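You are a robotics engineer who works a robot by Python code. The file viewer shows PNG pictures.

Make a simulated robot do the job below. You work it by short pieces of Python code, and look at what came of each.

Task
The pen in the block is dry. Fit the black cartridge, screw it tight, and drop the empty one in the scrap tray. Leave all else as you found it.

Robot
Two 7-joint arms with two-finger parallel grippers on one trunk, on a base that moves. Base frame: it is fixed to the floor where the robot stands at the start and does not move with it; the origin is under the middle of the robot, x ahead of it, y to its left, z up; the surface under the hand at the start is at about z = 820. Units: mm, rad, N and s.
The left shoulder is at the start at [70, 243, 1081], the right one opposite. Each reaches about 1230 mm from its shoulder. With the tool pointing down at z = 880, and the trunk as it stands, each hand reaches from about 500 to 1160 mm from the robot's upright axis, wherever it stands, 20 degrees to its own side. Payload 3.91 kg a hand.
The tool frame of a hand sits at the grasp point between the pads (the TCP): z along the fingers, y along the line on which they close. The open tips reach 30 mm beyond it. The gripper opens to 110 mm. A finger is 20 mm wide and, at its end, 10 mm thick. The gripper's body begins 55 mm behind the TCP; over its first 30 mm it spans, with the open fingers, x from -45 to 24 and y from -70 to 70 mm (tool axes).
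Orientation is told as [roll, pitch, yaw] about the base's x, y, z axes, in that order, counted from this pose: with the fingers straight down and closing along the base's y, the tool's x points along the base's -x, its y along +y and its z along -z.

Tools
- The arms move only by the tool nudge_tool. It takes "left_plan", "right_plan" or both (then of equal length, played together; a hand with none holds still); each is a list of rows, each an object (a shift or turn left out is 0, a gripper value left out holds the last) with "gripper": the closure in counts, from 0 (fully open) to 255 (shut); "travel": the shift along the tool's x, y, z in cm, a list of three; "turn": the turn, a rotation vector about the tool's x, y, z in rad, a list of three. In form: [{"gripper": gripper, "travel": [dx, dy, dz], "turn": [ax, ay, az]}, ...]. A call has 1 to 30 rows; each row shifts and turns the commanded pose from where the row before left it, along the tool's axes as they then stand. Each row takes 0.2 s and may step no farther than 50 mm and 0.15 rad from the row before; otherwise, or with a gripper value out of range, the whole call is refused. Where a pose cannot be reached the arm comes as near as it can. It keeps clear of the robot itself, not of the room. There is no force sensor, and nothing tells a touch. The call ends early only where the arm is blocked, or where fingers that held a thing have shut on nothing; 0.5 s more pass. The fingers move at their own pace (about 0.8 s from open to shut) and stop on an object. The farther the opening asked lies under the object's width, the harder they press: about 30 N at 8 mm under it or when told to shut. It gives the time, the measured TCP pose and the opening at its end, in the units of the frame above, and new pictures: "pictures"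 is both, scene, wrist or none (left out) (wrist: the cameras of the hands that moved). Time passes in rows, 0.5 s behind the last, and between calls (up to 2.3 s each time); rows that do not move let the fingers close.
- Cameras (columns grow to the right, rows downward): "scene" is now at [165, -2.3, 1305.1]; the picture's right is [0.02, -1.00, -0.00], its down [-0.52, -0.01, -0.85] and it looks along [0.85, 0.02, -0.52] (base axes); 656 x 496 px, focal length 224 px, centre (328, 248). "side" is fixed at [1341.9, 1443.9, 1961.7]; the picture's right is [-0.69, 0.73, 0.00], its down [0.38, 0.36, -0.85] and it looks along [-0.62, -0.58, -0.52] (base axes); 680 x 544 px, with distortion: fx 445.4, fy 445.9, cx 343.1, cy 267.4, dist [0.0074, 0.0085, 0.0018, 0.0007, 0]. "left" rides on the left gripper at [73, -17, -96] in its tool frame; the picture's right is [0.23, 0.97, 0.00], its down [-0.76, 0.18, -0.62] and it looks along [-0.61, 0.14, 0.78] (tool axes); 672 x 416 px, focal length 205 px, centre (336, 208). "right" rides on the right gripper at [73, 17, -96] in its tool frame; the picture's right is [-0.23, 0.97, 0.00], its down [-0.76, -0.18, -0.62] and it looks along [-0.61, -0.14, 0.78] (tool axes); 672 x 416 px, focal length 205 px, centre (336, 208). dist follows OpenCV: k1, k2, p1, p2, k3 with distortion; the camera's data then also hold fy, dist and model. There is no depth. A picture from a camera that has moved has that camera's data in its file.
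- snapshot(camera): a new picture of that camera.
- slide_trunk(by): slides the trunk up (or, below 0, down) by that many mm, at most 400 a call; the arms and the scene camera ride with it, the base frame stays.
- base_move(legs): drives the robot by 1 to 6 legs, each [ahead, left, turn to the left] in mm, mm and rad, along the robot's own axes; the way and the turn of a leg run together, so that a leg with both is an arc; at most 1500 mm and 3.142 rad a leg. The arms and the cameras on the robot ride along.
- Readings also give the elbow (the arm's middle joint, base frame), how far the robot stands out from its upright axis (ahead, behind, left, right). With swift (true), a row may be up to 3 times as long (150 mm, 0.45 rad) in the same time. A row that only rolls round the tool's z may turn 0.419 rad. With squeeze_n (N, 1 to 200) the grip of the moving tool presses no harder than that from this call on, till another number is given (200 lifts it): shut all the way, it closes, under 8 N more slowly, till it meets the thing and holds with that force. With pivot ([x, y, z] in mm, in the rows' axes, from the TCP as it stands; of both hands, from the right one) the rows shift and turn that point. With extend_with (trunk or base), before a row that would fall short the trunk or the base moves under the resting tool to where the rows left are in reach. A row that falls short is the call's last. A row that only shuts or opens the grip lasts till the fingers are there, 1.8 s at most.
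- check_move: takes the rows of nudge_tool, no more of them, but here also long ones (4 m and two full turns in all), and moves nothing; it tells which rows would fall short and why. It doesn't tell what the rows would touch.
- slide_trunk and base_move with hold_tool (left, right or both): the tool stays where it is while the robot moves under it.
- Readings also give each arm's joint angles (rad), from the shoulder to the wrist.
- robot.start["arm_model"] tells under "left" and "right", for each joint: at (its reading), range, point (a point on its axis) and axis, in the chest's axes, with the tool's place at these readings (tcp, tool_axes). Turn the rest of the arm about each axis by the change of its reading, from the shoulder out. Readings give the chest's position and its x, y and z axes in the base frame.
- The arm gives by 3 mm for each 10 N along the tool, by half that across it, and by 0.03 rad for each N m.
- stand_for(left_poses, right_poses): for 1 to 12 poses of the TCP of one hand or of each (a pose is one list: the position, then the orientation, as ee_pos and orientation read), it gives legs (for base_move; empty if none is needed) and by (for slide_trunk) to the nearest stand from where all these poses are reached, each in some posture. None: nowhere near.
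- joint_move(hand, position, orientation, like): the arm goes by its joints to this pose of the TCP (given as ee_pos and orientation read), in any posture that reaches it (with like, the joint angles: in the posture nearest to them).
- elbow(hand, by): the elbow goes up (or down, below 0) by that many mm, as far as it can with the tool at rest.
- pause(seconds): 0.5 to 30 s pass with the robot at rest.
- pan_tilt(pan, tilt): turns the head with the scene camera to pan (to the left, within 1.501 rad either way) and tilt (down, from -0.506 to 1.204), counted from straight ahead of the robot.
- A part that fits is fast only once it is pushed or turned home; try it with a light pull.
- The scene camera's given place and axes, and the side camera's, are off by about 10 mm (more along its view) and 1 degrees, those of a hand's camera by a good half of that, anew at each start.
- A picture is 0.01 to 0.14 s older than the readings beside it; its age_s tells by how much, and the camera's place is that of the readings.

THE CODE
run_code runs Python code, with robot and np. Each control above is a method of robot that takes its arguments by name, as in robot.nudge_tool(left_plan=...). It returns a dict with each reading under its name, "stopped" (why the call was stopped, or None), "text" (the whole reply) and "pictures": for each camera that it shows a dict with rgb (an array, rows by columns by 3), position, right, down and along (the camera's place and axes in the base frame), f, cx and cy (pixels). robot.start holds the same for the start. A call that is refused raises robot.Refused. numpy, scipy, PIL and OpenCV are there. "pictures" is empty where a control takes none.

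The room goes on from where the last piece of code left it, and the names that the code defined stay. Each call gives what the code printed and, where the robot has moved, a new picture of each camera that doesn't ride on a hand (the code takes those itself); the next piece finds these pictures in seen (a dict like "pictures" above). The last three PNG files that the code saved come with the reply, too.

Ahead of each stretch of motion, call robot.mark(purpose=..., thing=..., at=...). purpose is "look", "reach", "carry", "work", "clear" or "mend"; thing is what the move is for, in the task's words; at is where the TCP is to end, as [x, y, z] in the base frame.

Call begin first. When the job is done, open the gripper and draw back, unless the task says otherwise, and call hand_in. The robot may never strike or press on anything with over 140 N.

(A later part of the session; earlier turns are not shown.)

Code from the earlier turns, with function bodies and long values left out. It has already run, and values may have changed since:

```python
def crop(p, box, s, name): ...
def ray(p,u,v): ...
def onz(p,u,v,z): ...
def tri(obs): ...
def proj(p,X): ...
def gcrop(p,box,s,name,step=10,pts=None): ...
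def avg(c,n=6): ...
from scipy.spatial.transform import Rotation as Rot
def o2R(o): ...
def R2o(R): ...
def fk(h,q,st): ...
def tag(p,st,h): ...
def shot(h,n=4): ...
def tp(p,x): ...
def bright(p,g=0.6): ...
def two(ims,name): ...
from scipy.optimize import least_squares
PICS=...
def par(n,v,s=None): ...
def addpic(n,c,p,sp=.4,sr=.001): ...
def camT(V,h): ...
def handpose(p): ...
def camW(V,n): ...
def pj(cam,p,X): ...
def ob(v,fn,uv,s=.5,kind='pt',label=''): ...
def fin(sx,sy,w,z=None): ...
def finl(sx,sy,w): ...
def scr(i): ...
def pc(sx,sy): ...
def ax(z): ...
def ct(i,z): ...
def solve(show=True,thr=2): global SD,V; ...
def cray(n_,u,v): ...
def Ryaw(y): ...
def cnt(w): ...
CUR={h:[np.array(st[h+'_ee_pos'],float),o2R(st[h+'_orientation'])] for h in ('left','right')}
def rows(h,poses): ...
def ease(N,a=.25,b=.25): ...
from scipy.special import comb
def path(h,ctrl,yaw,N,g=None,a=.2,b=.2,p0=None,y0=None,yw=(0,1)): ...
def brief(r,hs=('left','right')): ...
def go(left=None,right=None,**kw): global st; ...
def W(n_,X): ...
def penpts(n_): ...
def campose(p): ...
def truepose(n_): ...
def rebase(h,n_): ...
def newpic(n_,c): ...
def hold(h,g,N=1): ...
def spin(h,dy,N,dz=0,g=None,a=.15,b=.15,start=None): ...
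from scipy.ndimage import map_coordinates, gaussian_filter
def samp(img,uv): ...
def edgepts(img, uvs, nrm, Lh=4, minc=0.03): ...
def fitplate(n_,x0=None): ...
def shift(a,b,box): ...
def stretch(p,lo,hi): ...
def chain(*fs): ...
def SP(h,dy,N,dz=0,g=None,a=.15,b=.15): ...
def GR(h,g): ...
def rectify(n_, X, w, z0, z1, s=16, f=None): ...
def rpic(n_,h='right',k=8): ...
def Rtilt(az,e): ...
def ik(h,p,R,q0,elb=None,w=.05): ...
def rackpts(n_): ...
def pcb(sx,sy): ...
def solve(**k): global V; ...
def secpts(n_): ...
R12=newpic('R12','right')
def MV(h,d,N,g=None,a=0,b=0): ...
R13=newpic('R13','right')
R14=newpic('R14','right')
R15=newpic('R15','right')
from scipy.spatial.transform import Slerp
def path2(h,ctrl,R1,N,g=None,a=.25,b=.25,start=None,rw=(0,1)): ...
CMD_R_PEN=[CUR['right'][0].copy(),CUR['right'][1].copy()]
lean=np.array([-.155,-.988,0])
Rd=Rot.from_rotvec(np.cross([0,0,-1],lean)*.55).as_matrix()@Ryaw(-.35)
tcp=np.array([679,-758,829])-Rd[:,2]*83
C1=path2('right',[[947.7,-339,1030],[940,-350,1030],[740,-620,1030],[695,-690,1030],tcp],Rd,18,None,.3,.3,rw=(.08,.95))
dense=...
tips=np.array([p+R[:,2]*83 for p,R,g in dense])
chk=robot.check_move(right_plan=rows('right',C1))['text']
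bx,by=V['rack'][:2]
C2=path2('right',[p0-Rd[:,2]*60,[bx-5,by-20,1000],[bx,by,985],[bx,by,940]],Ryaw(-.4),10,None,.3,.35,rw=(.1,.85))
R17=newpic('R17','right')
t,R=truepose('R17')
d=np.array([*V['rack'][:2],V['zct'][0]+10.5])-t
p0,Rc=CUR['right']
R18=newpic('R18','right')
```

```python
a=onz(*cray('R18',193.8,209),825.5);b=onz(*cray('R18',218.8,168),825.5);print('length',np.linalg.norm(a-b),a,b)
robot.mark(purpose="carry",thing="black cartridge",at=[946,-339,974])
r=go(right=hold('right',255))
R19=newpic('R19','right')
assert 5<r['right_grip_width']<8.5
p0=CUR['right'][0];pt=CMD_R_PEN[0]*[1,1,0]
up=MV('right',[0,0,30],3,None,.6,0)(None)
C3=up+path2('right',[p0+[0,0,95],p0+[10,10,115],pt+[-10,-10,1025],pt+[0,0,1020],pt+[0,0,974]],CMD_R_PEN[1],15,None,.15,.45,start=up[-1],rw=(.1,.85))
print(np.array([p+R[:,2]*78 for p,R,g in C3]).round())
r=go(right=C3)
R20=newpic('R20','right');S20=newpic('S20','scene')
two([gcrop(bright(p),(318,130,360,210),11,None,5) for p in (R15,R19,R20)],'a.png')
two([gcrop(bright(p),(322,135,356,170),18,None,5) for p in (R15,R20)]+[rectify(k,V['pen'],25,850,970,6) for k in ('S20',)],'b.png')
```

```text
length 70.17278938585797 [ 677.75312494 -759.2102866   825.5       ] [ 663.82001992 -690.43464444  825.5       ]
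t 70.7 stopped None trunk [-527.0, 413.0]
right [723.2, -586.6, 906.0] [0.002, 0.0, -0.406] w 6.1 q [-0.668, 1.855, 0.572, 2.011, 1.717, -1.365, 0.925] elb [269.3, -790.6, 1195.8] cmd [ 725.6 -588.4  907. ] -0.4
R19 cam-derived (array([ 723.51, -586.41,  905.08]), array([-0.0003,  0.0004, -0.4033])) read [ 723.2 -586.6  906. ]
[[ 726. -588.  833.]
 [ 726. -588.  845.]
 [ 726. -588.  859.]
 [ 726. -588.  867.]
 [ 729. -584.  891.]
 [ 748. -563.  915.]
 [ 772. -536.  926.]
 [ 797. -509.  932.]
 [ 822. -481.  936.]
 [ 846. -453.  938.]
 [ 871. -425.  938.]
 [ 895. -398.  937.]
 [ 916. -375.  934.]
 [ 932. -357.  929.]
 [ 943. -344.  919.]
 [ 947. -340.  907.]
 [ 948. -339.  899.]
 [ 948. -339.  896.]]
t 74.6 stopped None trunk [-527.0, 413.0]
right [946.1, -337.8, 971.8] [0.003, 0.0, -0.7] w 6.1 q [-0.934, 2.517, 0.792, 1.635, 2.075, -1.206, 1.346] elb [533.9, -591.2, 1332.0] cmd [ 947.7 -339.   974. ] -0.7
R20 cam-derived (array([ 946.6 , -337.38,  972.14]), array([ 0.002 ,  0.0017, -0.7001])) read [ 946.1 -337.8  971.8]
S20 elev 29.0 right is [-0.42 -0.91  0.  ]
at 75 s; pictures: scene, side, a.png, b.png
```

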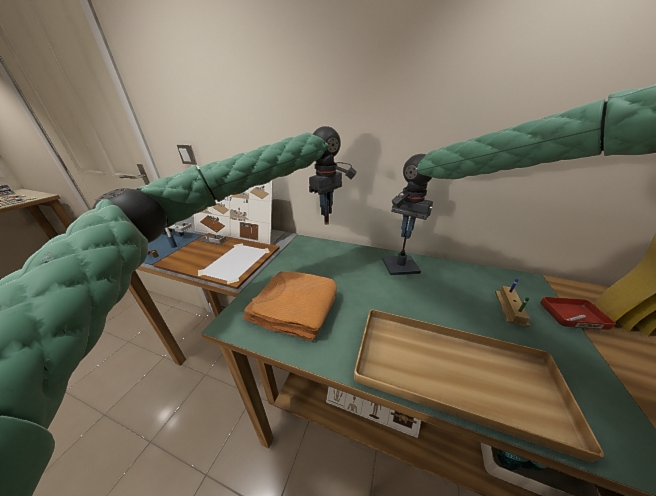

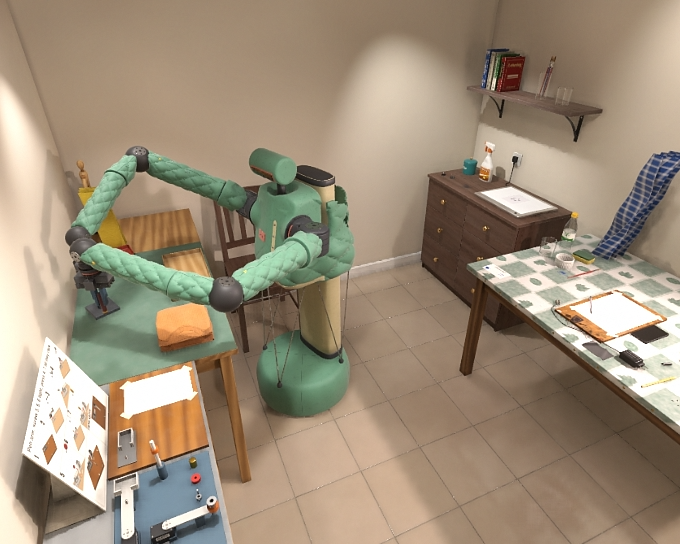

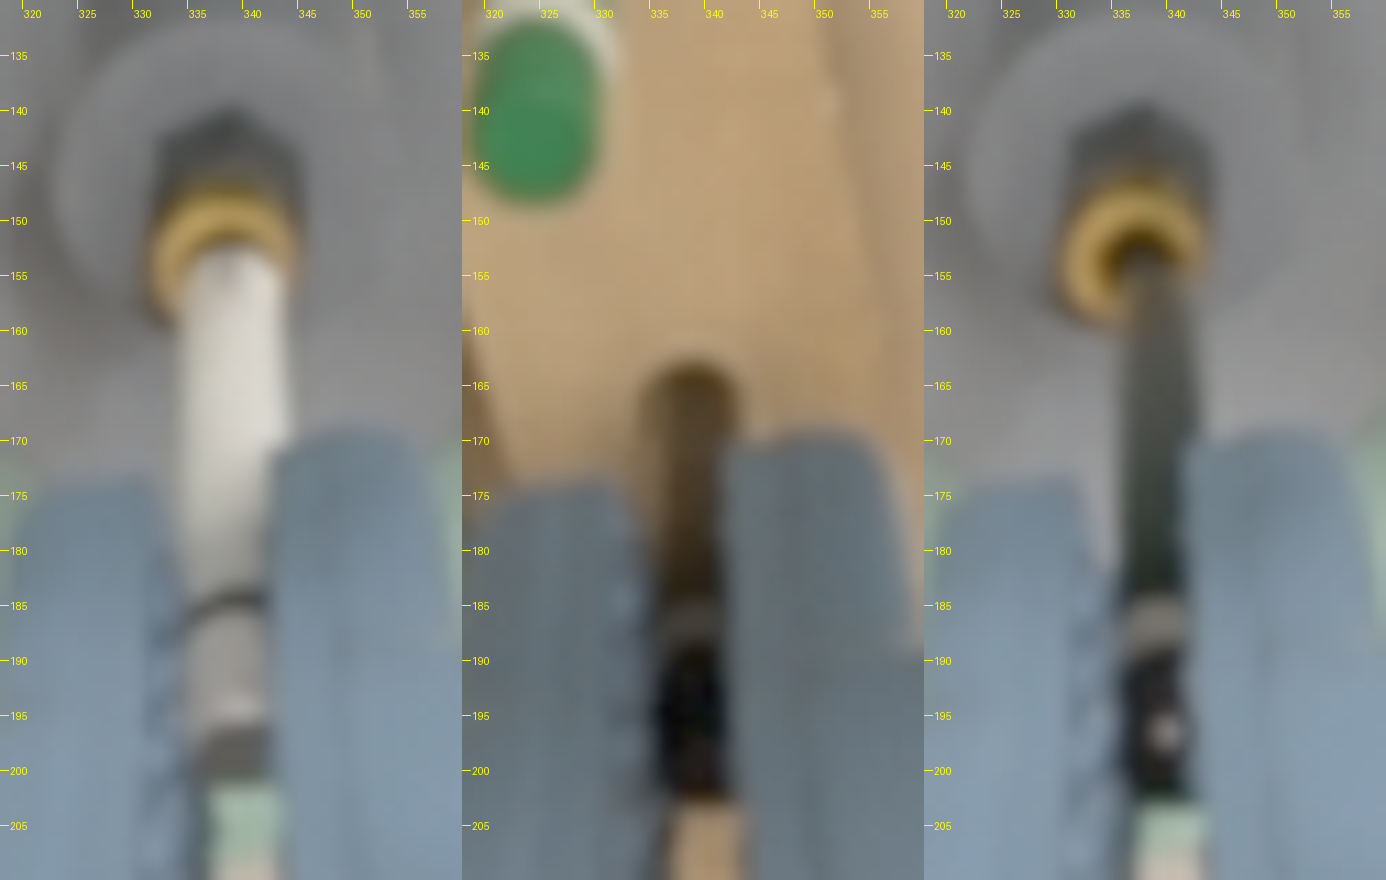

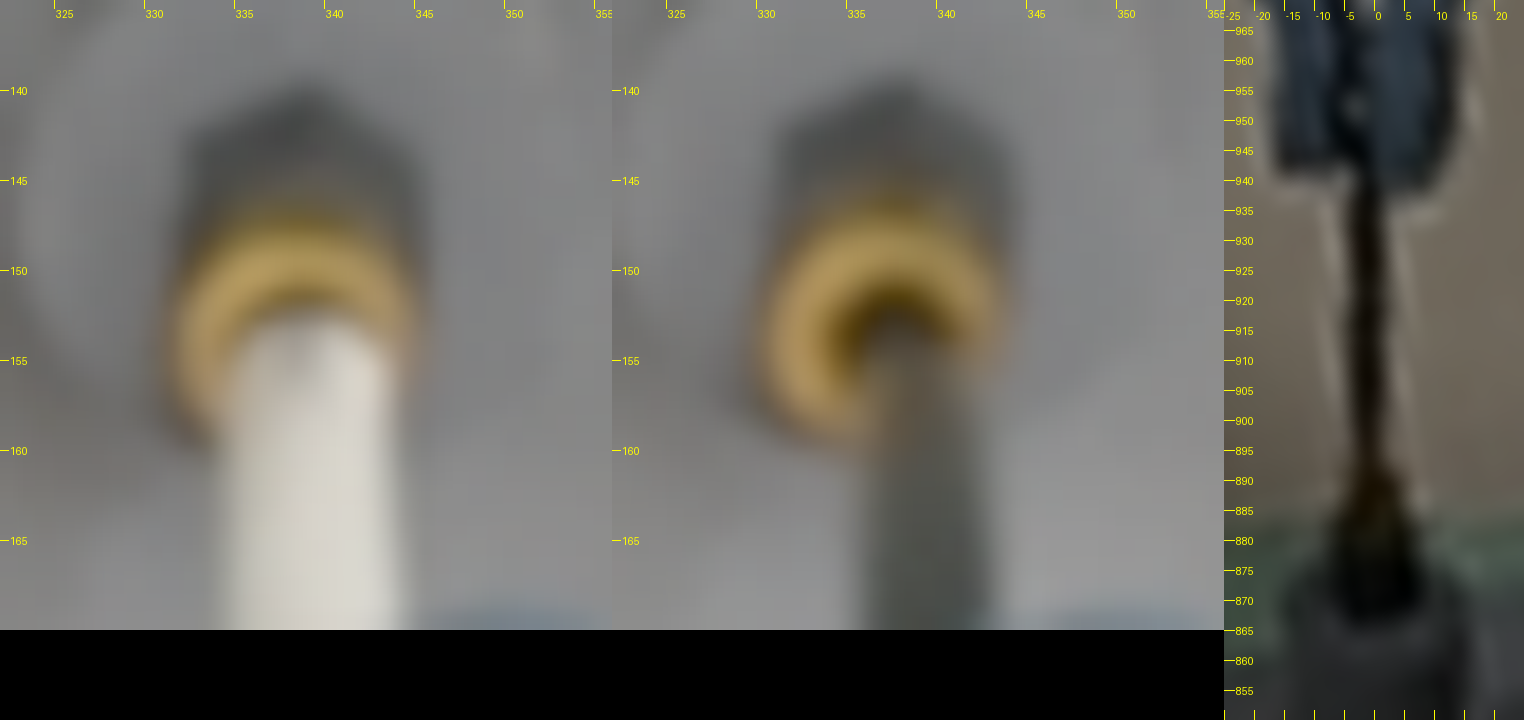

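```python
def tool_on_z(h,u,v,z):
    c,Rt=camT(V,h);d=Rt@np.array([(u-336)/204.7,(v-208)/204.7,1]);return c+d*(z-c[2])/d[2]
def ringfit(p,h,z,x0,r0,angs):
    im=p['rgb'].astype(float);g=im[...,0]-.6*im[...,2];cam=camT(V,h)
    a=np.radians(angs);rr=np.linspace(r0-2.2,r0+2.2,45);c=np.array(x0,float)
    for it in range(3):
        pts=[]
        for t in a:
            X=np.stack([c[0]+rr*np.cos(t),c[1]+rr*np.sin(t),np.full_like(rr,z)],-1);uv=pj(cam,p,X)
            pr=map_coordinates(g,[uv[:,1]-.5,uv[:,0]-.5],order=3);w=np.clip(pr-.8*pr.max(),0,None);r_=(w*rr).sum()/w.sum();pts.append(c+r_*np.array([np.cos(t),np.sin(t)]))
        pts=np.array(pts);so=least_squares(lambda x:np.linalg.norm(pts-x[:2],axis=1)-x[2],[*c,r0]);c=so.x[:2]
    return so.x.round(2),so.fun.std().round(2)
for n_,p in (('R15',R15),('R20',R20)):
    t,R=truepose(n_);z=t[2]-V['zstub'][0]
    print(n_,z,ringfit(p,'right',z,[0,-1],4.8,np.arange(-110,80,10)), 'by readings',(R.T@(ax('zstub')(V)-t)).round(2));fitplate(n_)
fitplate('R13');fitplate('R14');fitplate('R12')
print('empty tip edge',tool_on_z('right',339,152.6,80.5),'top',tool_on_z('right',339.5,198.5,10.6))
print('black base',tool_on_z('right',338.8,166.4,56.4),'top',tool_on_z('right',339.7,198.7,10.1),tool_on_z('right',339.7,199.7,10.1))
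for p in (R15,R20):
    g=p['rgb'].astype(float).mean(2)
    for v in (162,165,168):
        pr=g[v,331:348];b=np.linspace(pr[:2].mean(),pr[-2:].mean(),len(pr));w=np.abs(pr-b);w=np.clip(w-.3*w.max(),0,None);u=(w*(np.arange(331,348)+.5)).sum()/w.sum();print(v,round(u,2),end='; ')
    print()
print([pj(camT(V,'right'),R12,[0,0,z]).round(2) for z in (53,58,64,80.5)])
print(R20['rgb'][146:160,339].astype(int).tolist())
```

```text
R15 81.4451249777868 (array([ 0.58, -0.27,  4.52]), np.float64(0.09)) by readings [ 0.27 -1.32 81.45]
R15 plate [ 946.631 -338.54   834.859    0.02 ] rms 0.26 [28, 33, 40, 40] in tool [ -0.16  -0.59 136.98]
R20 81.60427035893429 (array([ 1.  , -1.28,  4.76]), np.float64(0.05)) by readings [-0.53 -1.49 81.6 ]
R20 plate [ 945.209 -338.463  833.913    0.02 ] rms 0.29 [29, 33, 40, 40] in tool [  0.23  -1.78 138.08]
R13 plate [ 945.878 -339.422  834.998    0.018] rms 0.31 [27, 31, 40, 40] in tool [ 1.11 -0.66 98.16]
R14 plate [ 945.738 -339.121  834.629    0.018] rms 0.28 [26, 31, 40, 40] in tool [  0.75  -0.65 103.7 ]
R12 plate [ 945.394 -338.371  834.734    0.018] rms 0.35 [27, 29, 40, 40] in tool [-0.49  1.11 98.12]
empty tip edge [ 2.35955222  0.47584834 80.5       ] top [-0.50082634 -0.51948747 10.6       ]
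black base [ 0.41428783 -0.37813473 56.4       ] top [-0.34347935 -0.35106178 10.1       ] [-1.16447095 -0.53298649 10.1       ]
162 339.73; 165 339.79; 168 340.04; 
162 339.51; 165 339.58; 168 339.57; 
[array([339.38, 168.6 ]), array([339.32, 165.88]), array([339.24, 162.78]), array([339.05, 155.01])]
[[59, 47, 25], [76, 60, 26], [100, 78, 34], [108, 82, 35], [90, 67, 25], [60, 42, 11], [38, 25, 5], [34, 24, 11], [42, 34, 23], [47, 40, 29], [46, 40, 30], [46, 40, 30], [44, 40, 31], [42, 39, 32]]
at 75 s; pictures: none, as the robot has not moved
```

```python
d=CUR['right'][1]@np.array([.4,-1.25,0])
robot.mark(purpose="work",thing="black cartridge",at=[946,-339,932])
r=go(right=chain(MV('right',d,2),MV('right',[0,0,-7],3)))
R21=newpic('R21','right');fitplate('R21')
t,R=truepose('R21');z=t[2]-V['zstub'][0];print(z,ringfit(R21,'right',z,[0,0],4.8,np.arange(-110,80,10)))
two([gcrop(bright(p),(318,130,360,210),11,None,5) for p in (R20,R21)],'a.png')
```

```text
t 76.1 stopped None trunk [-527.0, 413.0]
right [944.7, -338.9, 966.5] [0.005, 0.0, -0.7] w 6.1 q [-0.939, 2.515, 0.787, 1.642, 2.07, -1.196, 1.349] elb [534.4, -595.6, 1329.1] cmd [ 946.6 -339.6  967. ] -0.7
R21 cam-derived (array([ 945.06, -337.24,  965.19]), array([ 0.0023,  0.0038, -0.7003])) read [ 944.7 -338.9  966.5]
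R21 plate [ 945.427 -337.86   834.876    0.018] rms 0.26 [27, 32, 40, 40] in tool [ -0.44  -0.04 131.03]
75.50740595401396 (array([-0.36, -0.14,  4.56]), np.float64(0.08))
at 76 s; pictures: scene, side, a.png
```

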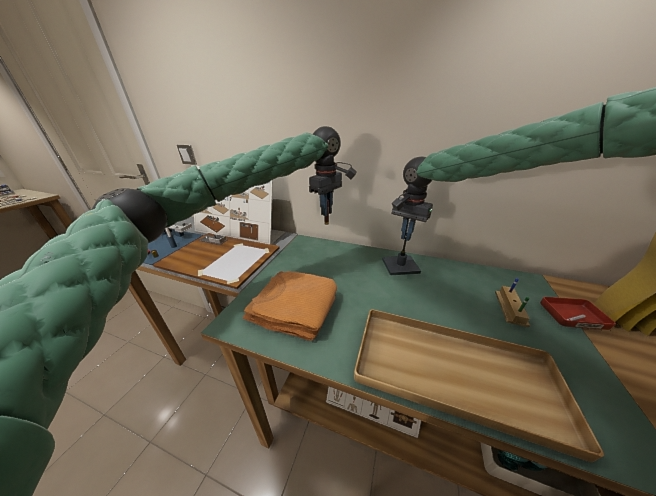

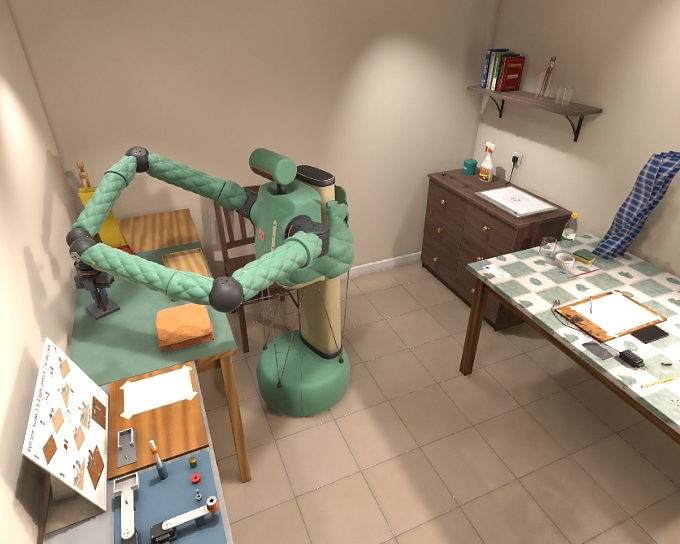

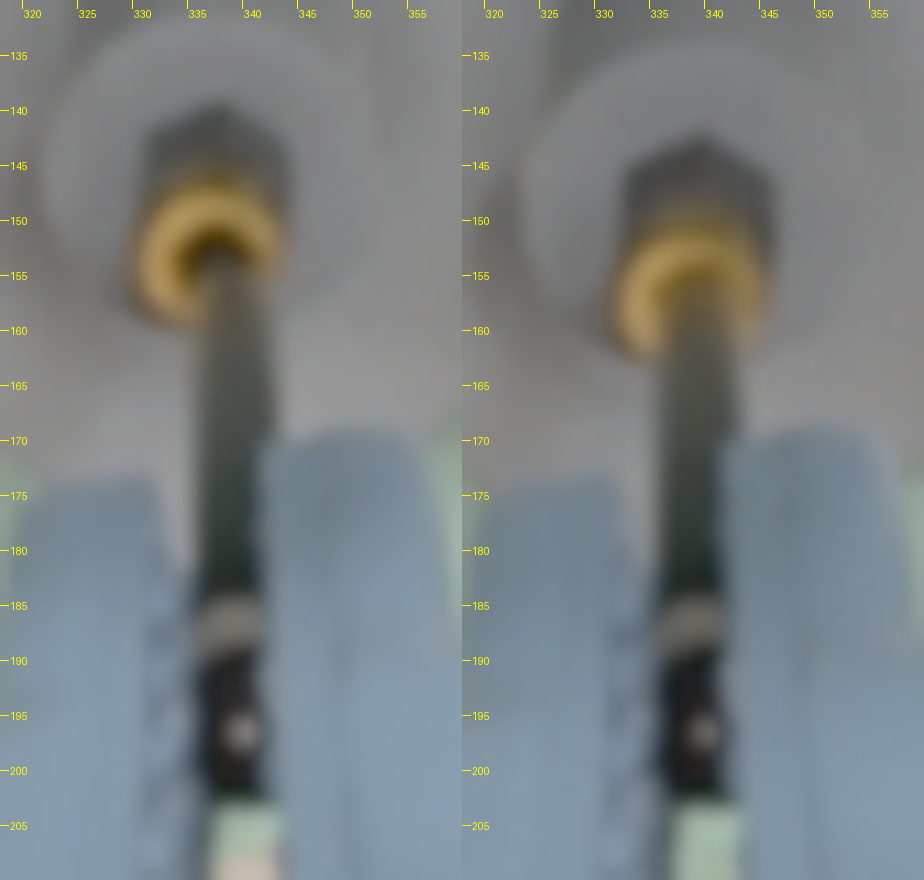

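```python
r=go(right=chain(MV('right',[0.3,-0.2,-37.5],9,None,.2,.6)))
R22=newpic('R22','right');fitplate('R22')
two([gcrop(bright(p),(318,140,360,220),11,None,5) for p in (R13,R21,R22)],'a.png')
```

```text
t 78.2 stopped None trunk [-527.0, 413.0]
right [945.4, -340.2, 931.0] [0.007, -0.001, -0.701] w 6.1 q [-0.974, 2.519, 0.77, 1.648, 2.047, -1.148, 1.356] elb [542.9, -595.1, 1315.6] cmd [ 946.9 -339.8  929.5] -0.7
R22 cam-derived (array([ 946.34, -339.03,  932.3 ]), array([ 0.0046,  0.0017, -0.6988])) read [ 945.4 -340.2  931. ]
R22 plate [ 945.837 -339.145  834.864    0.019] rms 0.29 [27, 32, 40, 40] in tool [ 0.35 -0.24 96.83]
at 78 s; pictures: scene, side, a.png
```

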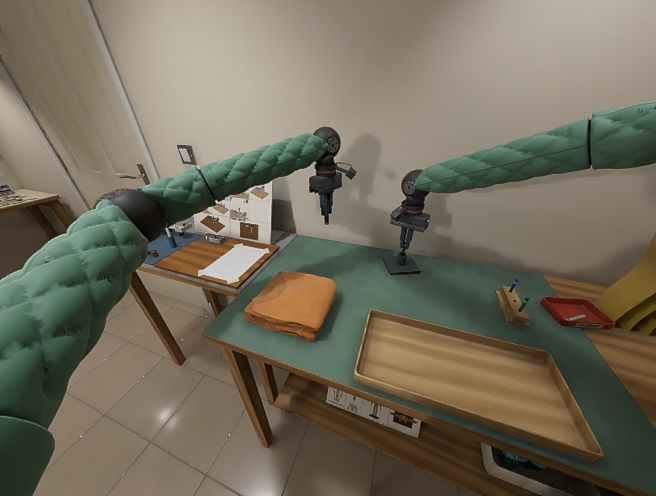

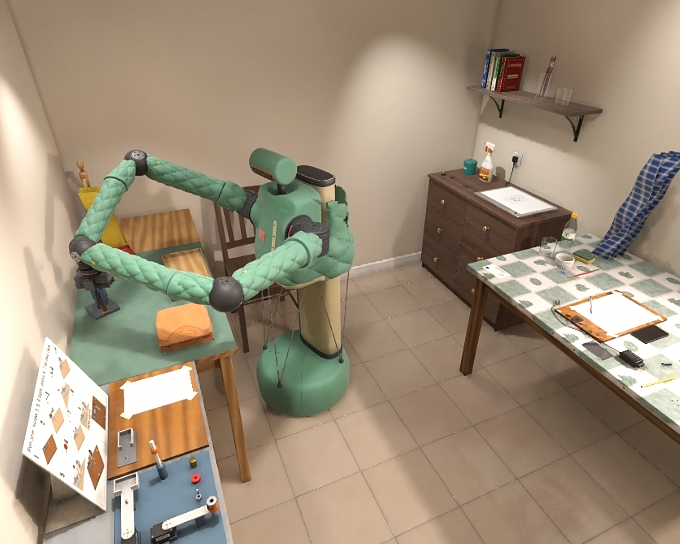

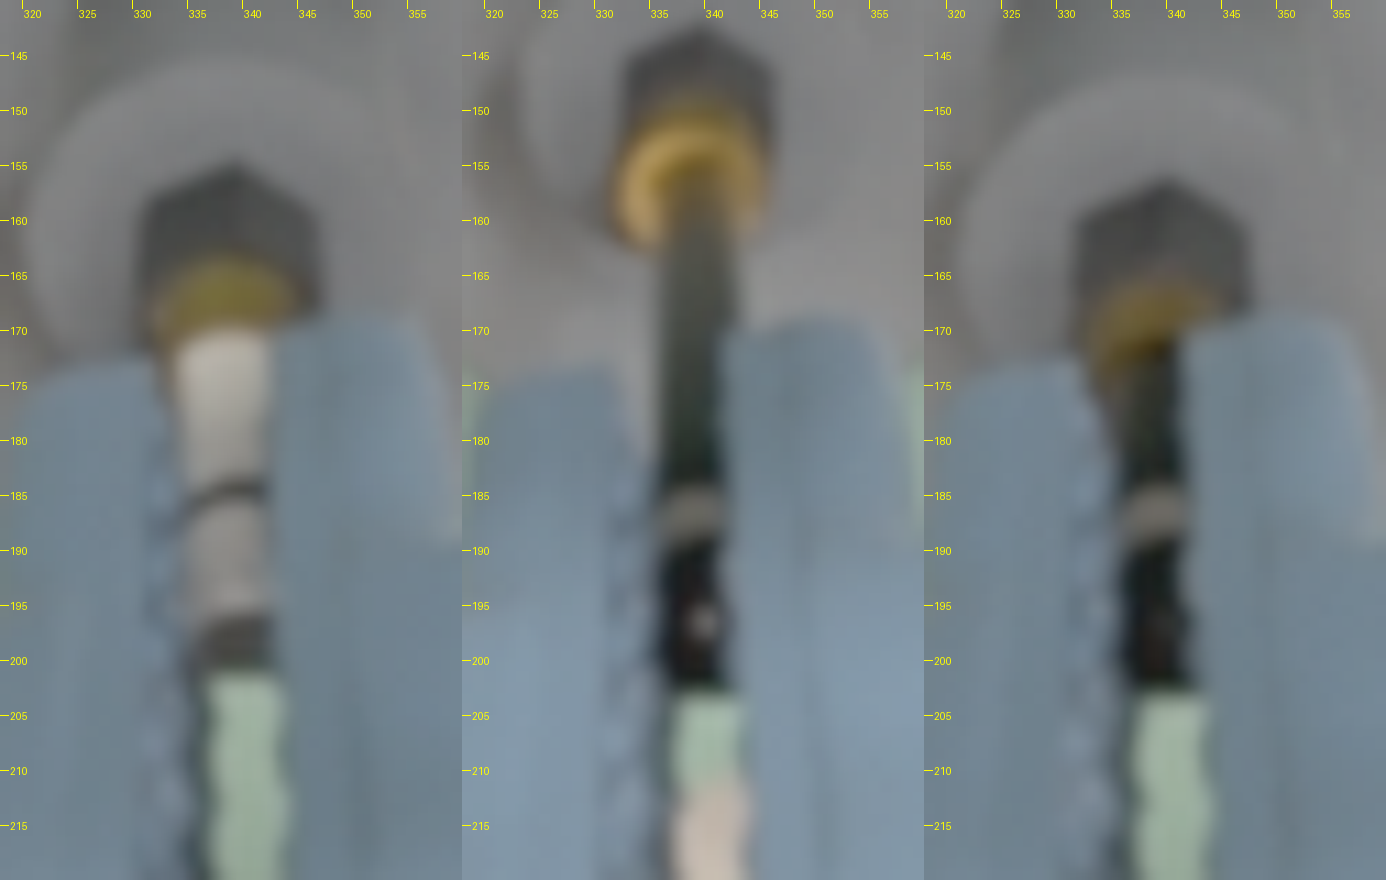

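```python
r=go(right=chain(MV('right',[0,0,-4.5],3)))
R23=newpic('R23','right');fitplate('R23')
two([gcrop(bright(p),(318,140,360,220),11,None,5) for p in (R22,R23)],'a.png')
```

```text
t 78.9 stopped None trunk [-527.0, 413.0]
right [946.4, -338.2, 932.2] [0.0, -0.001, -0.702] w 6.1 q [-0.983, 2.517, 0.782, 1.642, 2.039, -1.159, 1.361] elb [548.5, -593.4, 1309.1] cmd [ 946.9 -339.8  925. ] -0.7
R23 cam-derived (array([ 947.61, -336.18,  930.78]), array([-0.0009,  0.0004, -0.7003])) read [ 946.4 -338.2  932.2]
R23 plate [ 946.311 -337.588  834.889    0.019] rms 0.3 [26, 31, 40, 40] in tool [ 0.33 -0.7  96.63]
at 79 s; pictures: scene, side, a.png
```

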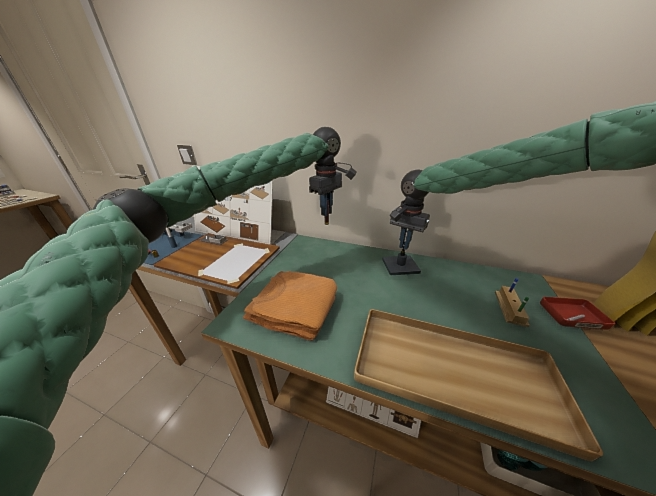

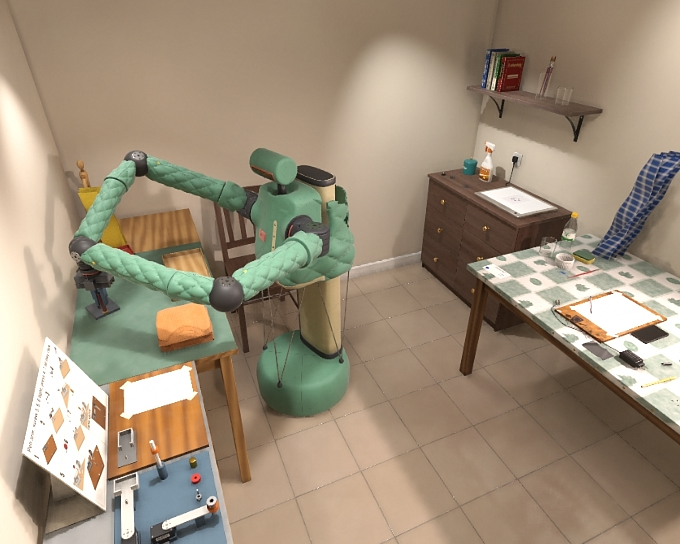

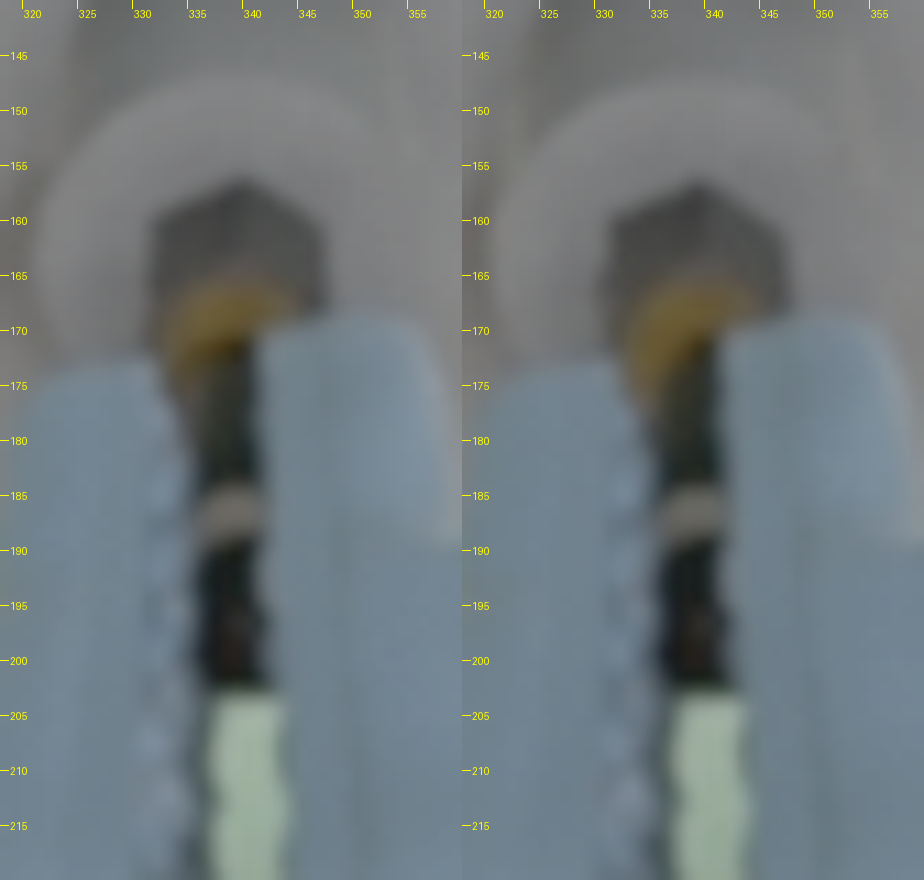

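```python
robot.mark(purpose="work",thing="black cartridge",at=[946,-339,934])
r=go(right=chain(MV('right',[0,0,10.3],4,None,0,.6)))
R24=newpic('R24','right');fitplate('R24')
two([gcrop(bright(p),(322,148,356,208),11,None,5) for p in (R22,R24,R13,R14)],'a.png')
def prof(p,u0=337,u1=341,v0=150,v1=176):
    im=p['rgb'].astype(float)[v0:v1,u0:u1].mean(1);return im.mean(1),im[:,0]-im[:,2]
def cross(pr,lv,up,v0=150):
    i=[k for k in range(len(pr)-1) if ((pr[k]<lv<=pr[k+1]) if up else (pr[k]>lv>=pr[k+1]))][0];return v0+.5+i+(lv-pr[i])/(pr[i+1]-pr[i])
for n_ in ('R12','R13','R14','R22','R23','R24'):
    g,y=prof(PICS[n_][1],v0=148);a=cross(g,(g[1:3].mean()+g[11:13].mean())/2 if n_!='R14' else (g[0]+g[8:10].mean())/2,False,148);b=cross(y,y.max()/2,True,148);print(n_,round(a,2),round(b,2),round(b-a,2))
```

```text
t 80.0 stopped None trunk [-527.0, 413.0]
right [946.1, -338.9, 933.4] [0.001, 0.001, -0.702] w 6.1 q [-0.976, 2.513, 0.782, 1.648, 2.042, -1.161, 1.361] elb [542.6, -598.5, 1313.0] cmd [ 946.9 -339.8  935.3] -0.7
R24 cam-derived (array([ 945.01, -338.81,  933.45]), array([ 0.0025,  0.0015, -0.6991])) read [ 946.1 -338.9  933.4]
R24 plate [ 945.195 -338.664  834.448    0.018] rms 0.31 [27, 32, 40, 40] in tool [ 0.28 -0.17 98.99]
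R12 156.88 166.61 9.73
R13 154.87 163.81 8.94
R14 152.64 161.21 8.57
R22 156.37 165.8 9.43
R23 156.6 165.83 9.23
R24 155.33 164.75 9.42
at 80 s; pictures: scene, side, a.png
```

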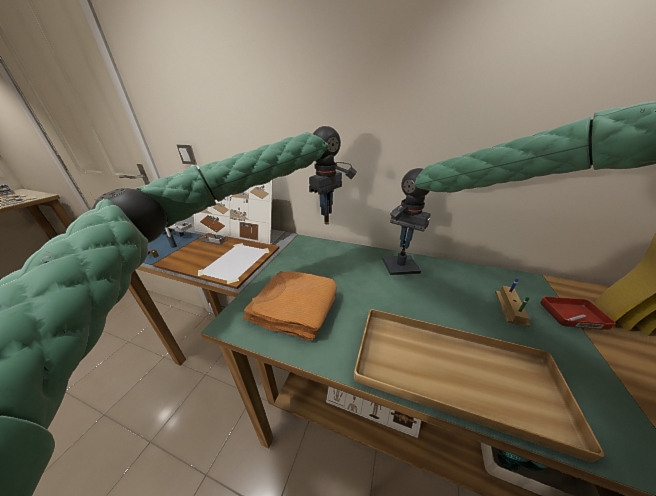

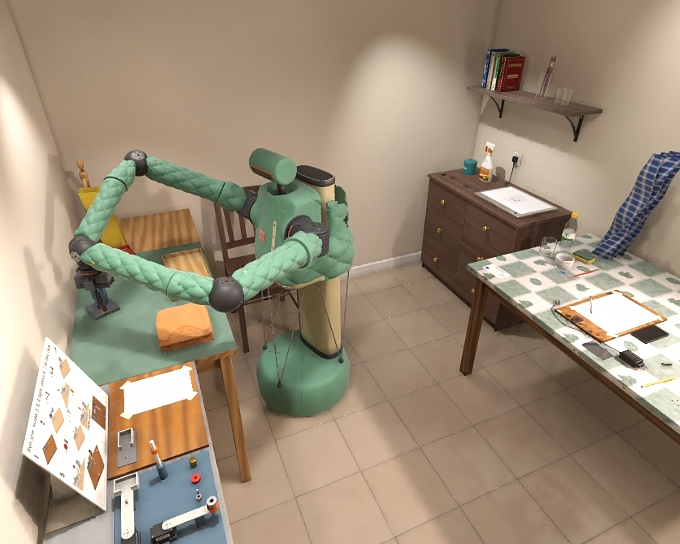

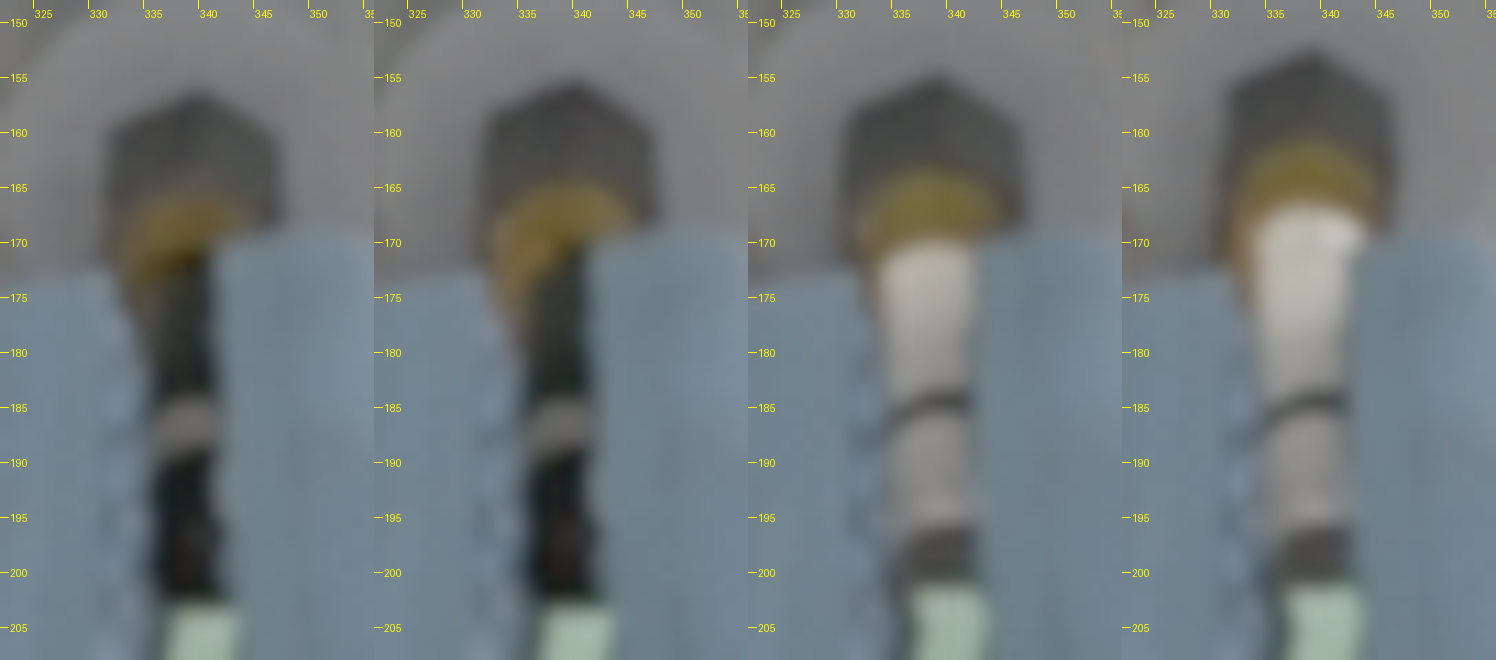

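```python
robot.mark(purpose="work",thing="black cartridge",at=[946,-339,976])
r=go(right=chain(MV('right',[0,0,42],6,None,.3,.3)))
R25=newpic('R25','right');fitplate('R25')
t,R=truepose('R25');z=t[2]-V['zstub'][0];print(z,ringfit(R25,'right',z,[0,0],4.8,np.arange(-110,80,10)))
two([gcrop(bright(p),(318,130,360,210),11,None,5) for p in (R20,R21,R25)],'a.png')
```

```text
t 81.6 stopped None trunk [-527.0, 413.0]
right [944.6, -338.1, 976.2] [0.001, 0.001, -0.702] w 6.1 q [-0.932, 2.513, 0.796, 1.637, 2.075, -1.211, 1.346] elb [531.3, -593.4, 1329.6] cmd [ 946.9 -339.8  977.3] -0.7
R25 cam-derived (array([ 946.31, -339.28,  975.63]), array([ 0.0029,  0.0017, -0.6993])) read [ 944.6 -338.1  976.2]
R25 plate [ 945.213 -338.779  834.859    0.021] rms 0.3 [29, 34, 40, 40] in tool [ -0.06  -0.41 141.07]
85.5411183648805 (array([-0.62, -1.08,  4.74]), np.float64(0.04))
at 82 s; pictures: scene, side, a.png
```

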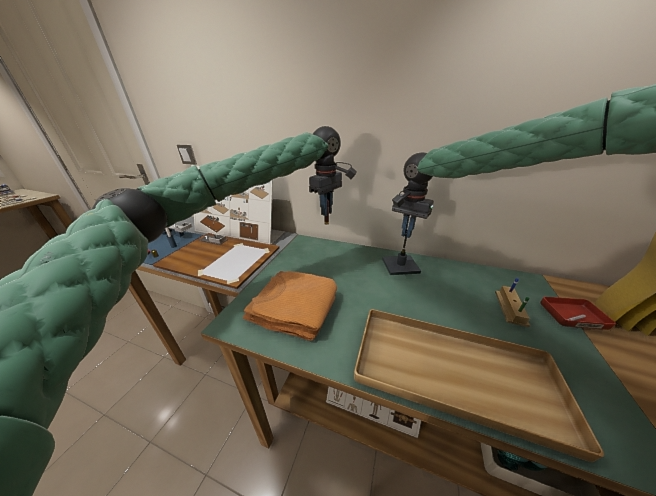

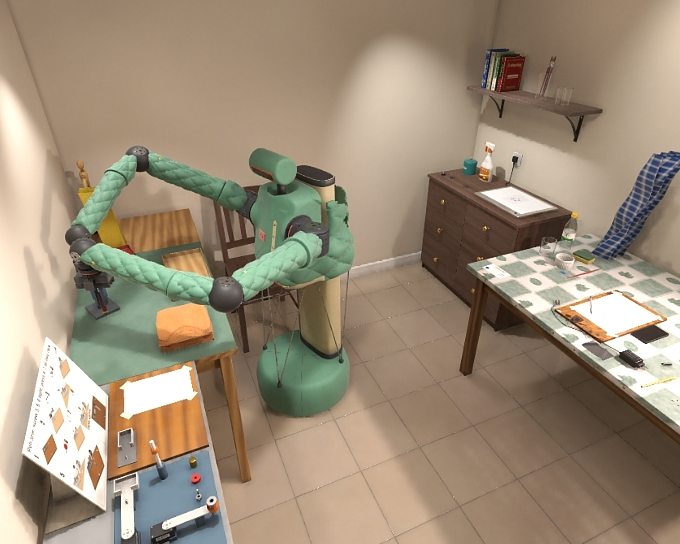

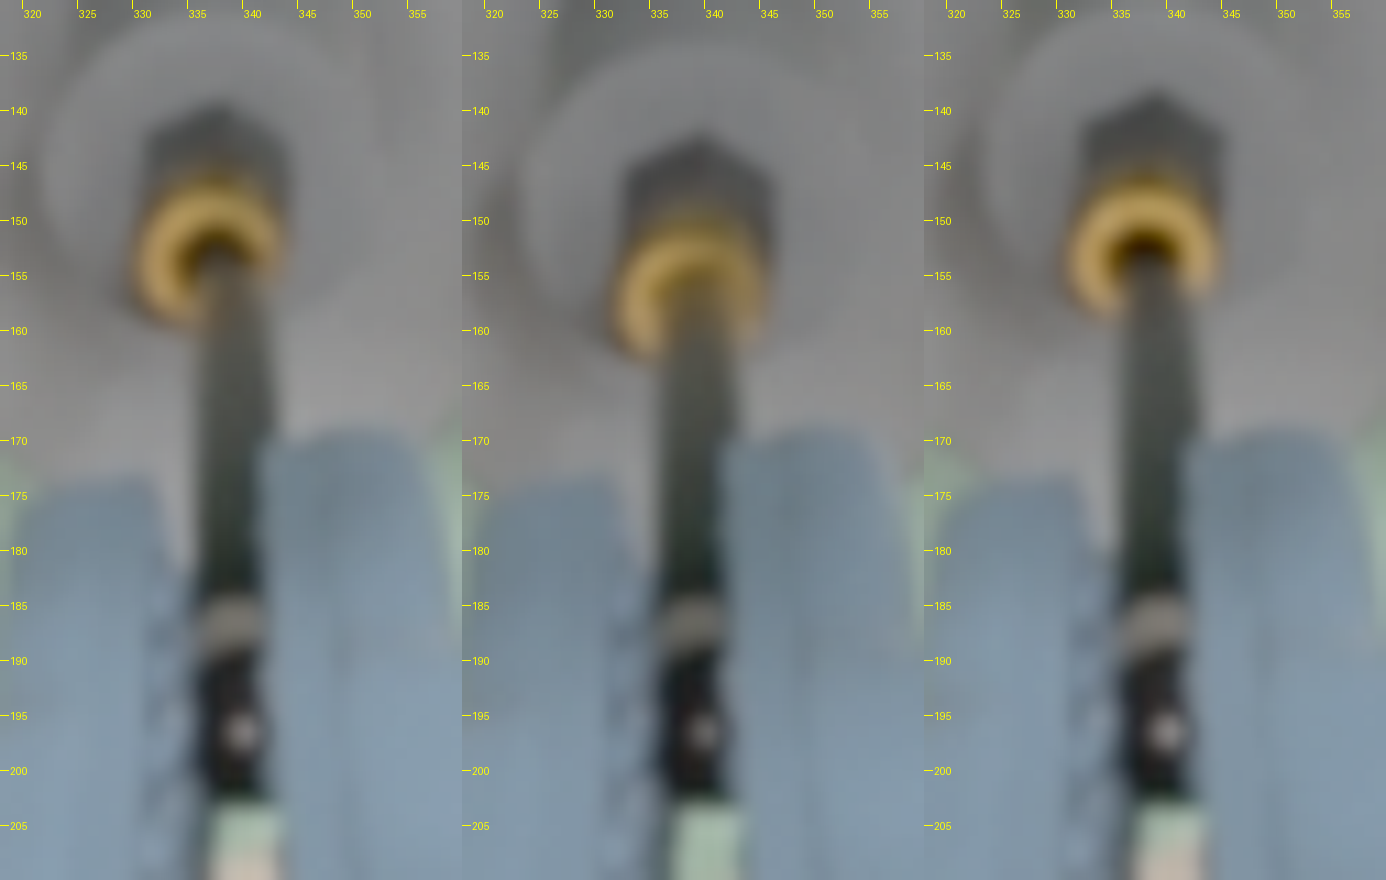

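```python
d=CUR['right'][1]@np.array([-.3,-.55,0])
robot.mark(purpose="work",thing="black cartridge",at=[946,-339,931])
r=go(right=chain(MV('right',d+[0,0,-2],1),MV('right',[0,0,-9],3)))
R26=newpic('R26','right');x=fitplate('R26');lag=836.1-(CUR['right'][0][2]-(truepose('R26')[0][2]-x[2]));print('lag',lag)
assert lag<1.5
r=go(right=chain(MV('right',[-d[0]*.5,-d[1]*.5,934.0-CUR['right'][0][2]],6,None,.2,.4)))
R27=newpic('R27','right');x=fitplate('R27');print('lag',836.1-(CUR['right'][0][2]-(truepose('R27')[0][2]-x[2])))
r=go(right=chain(MV('right',[0,0,-11],4,None,0,.3)))
R28=newpic('R28','right');x=fitplate('R28');print('lag',836.1-(CUR['right'][0][2]-(truepose('R28')[0][2]-x[2])))
two([gcrop(bright(p),(322,148,356,212),11,None,5) for p in (R23,R27,R28)],'a.png')
```

```text
t 82.7 stopped None trunk [-527.0, 413.0]
right [945.8, -338.9, 965.4] [0.001, 0.001, -0.702] w 6.1 q [-0.941, 2.512, 0.789, 1.642, 2.068, -1.197, 1.349] elb [534.2, -591.6, 1327.1] cmd [ 946.8 -340.5  966.3] -0.7
R26 cam-derived (array([ 946.05, -337.82,  964.83]), array([ 0.0021,  0.0019, -0.6992])) read [ 945.8 -338.9  965.4]
R26 plate [ 946.116 -337.689  834.808    0.019] rms 0.25 [27, 32, 40, 40] in tool [  0.11   0.52 130.33]
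lag 0.12695103568421473
t 84.2 stopped None trunk [-527.0, 413.0]
right [946.0, -338.0, 933.6] [0.003, 0.0, -0.7] w 6.1 q [-0.972, 2.519, 0.773, 1.648, 2.047, -1.154, 1.36] elb [545.7, -592.2, 1315.7] cmd [ 946.8 -340.2  934. ] -0.7
R27 cam-derived (array([ 945.94, -337.44,  933.59]), array([ 0.0024,  0.0023, -0.7008])) read [ 946.  -338.   933.6]
R27 plate [ 945.582 -337.905  835.216    0.018] rms 0.31 [26, 31, 40, 40] in tool [ 0.13 -0.68 98.42]
lag 0.5196472909418617
t 85.3 stopped None trunk [-527.0, 413.0]
right [946.6, -339.3, 931.1] [0.003, -0.001, -0.7] w 6.1 q [-0.979, 2.52, 0.773, 1.642, 2.046, -1.15, 1.356] elb [546.7, -591.6, 1313.3] cmd [ 946.8 -340.2  923. ] -0.7
R28 cam-derived (array([ 945.55, -338.96,  931.35]), array([ 0.0037, -0.0016, -0.7002])) read [ 946.6 -339.3  931.1]
R28 plate [ 945.495 -339.618  834.715    0.02 ] rms 0.31 [26, 31, 40, 40] in tool [ 0.24 -1.06 96.5 ]
lag 9.604309479570247
at 85 s; pictures: scene, side, a.png
```

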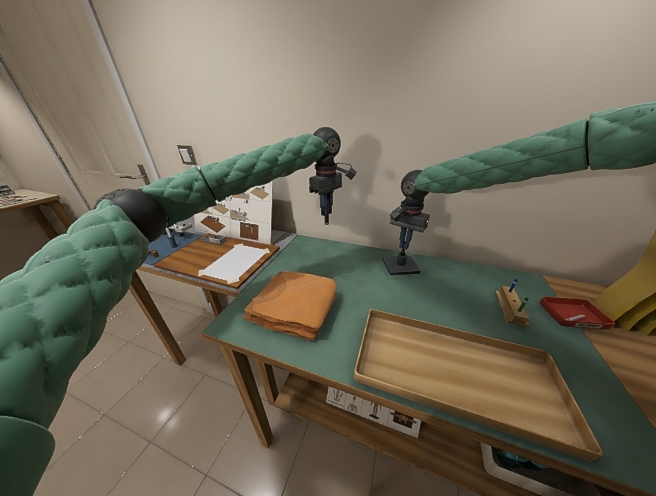

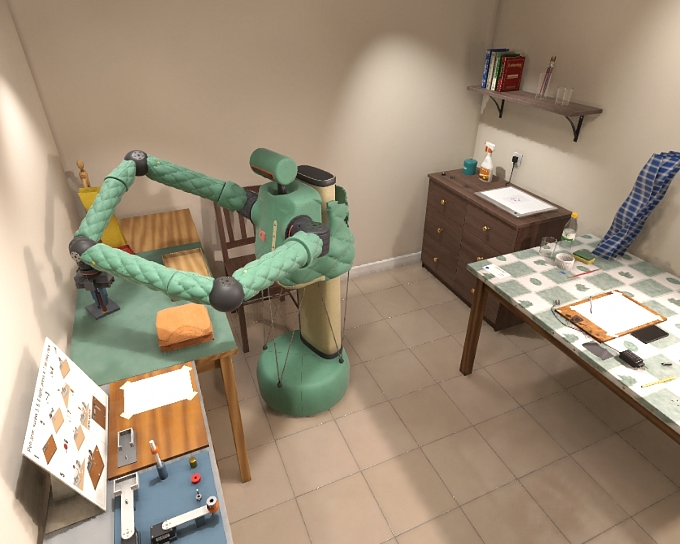

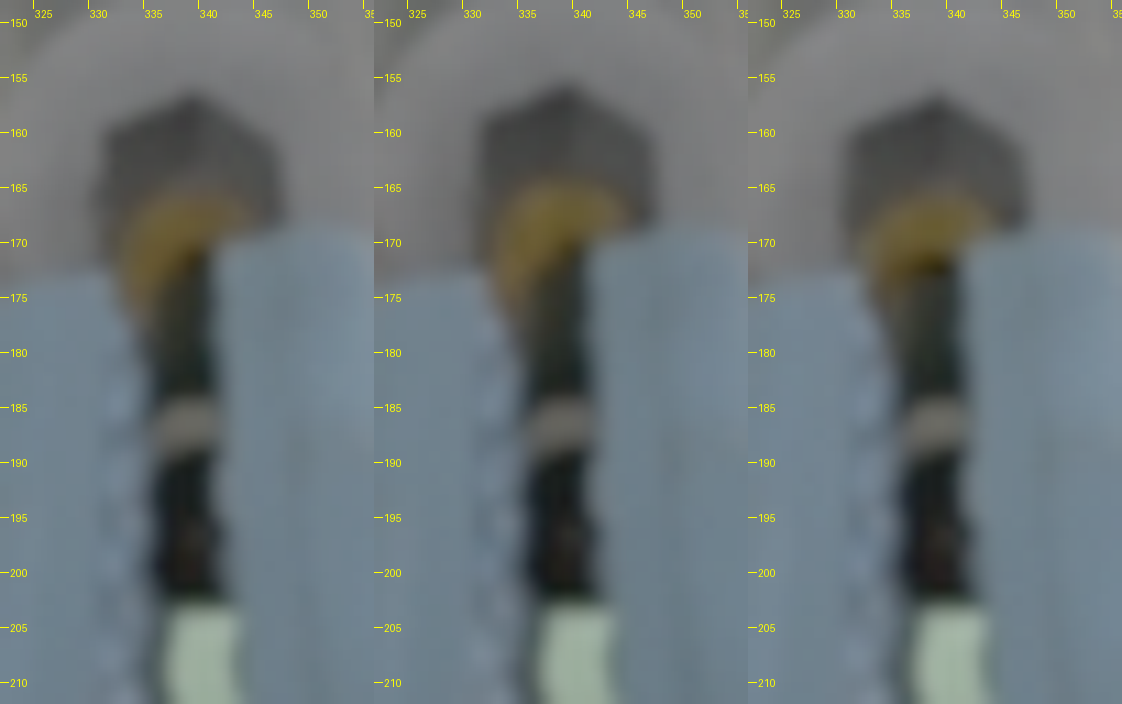

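```python
robot.mark(purpose="clear",thing="black cartridge",at=[850,-505,936])
r=go(right=chain(MV('right',[0,0,8.5],2),GR('right',cnt(24))))
R29=newpic('R29','right');fitplate('R29')
p0=CUR['right'][0]
C4=path2('right',[p0+[0,0,50],p0+[0,0,65],[880,-455,985],[851,-506,937]],Ryaw(-.364),10,None,.35,.3,rw=(.15,1))
print(np.array([p+R[:,2]*30 for p,R,g in C4]).round())
r=go(right=C4)
R30=newpic('R30','right');fitplate('R30');fitplate('R9')
two([rectify(k,V['pen'],18,850,940,10,lambda p:bright(p,.6)) for k in ('R9','R30')]+[gcrop(bright(p),(322,148,356,212),11,None,5) for p in (R12,R29)],'a.png')
```

```text
t 86.8 stopped None trunk [-527.0, 413.0]
right [946.2, -339.5, 931.2] [0.005, 0.005, -0.702] w 24.4 q [-0.976, 2.519, 0.773, 1.646, 2.051, -1.152, 1.356] elb [547.0, -596.3, 1312.8] cmd [ 946.8 -340.2  931.5] -0.7
R29 cam-derived (array([ 945.79, -338.02,  930.53]), array([ 0.0028,  0.0058, -0.7011])) read [ 946.2 -339.5  931.2]
R29 plate [ 945.79  -339.023  834.354    0.018] rms 0.28 [26, 29, 40, 40] in tool [-0.52 -0.75 96.51]
[[ 947. -340.  906.]
 [ 946. -341.  921.]
 [ 941. -350.  943.]
 [ 925. -378.  952.]
 [ 907. -408.  950.]
 [ 890. -438.  943.]
 [ 874. -467.  932.]
 [ 861. -489.  920.]
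 [ 853. -502.  911.]
 [ 851. -506.  907.]]
t 89.1 stopped None trunk [-527.0, 413.0]
right [849.1, -505.6, 935.5] [0.005, -0.001, -0.37] w 24.4 q [-0.85, 2.178, 0.702, 1.806, 1.901, -1.248, 0.915] elb [407.6, -719.2, 1277.3] cmd [ 851. -506.  937.] -0.364
R30 cam-derived (array([ 849.9 , -504.65,  935.92]), array([ 0.0039,  0.0002, -0.3675])) read [ 849.1 -505.6  935.5]
R30 plate [ 944.482 -340.096  833.087    0.021] rms 0.63 [40, 38, 40, 40] in tool [-29.06 187.73 103.49]
R9 plate [ 944.152 -340.075  833.612    0.019] rms 0.57 [40, 38, 40, 40] in tool [-28.56 187.81 103.12]
R9 elev 35.0 right is [ 0.6 -0.8  0. ]
R30 elev 34.9 right is [ 0.6 -0.8  0. ]
at 89 s; pictures: scene, side, a.png
```

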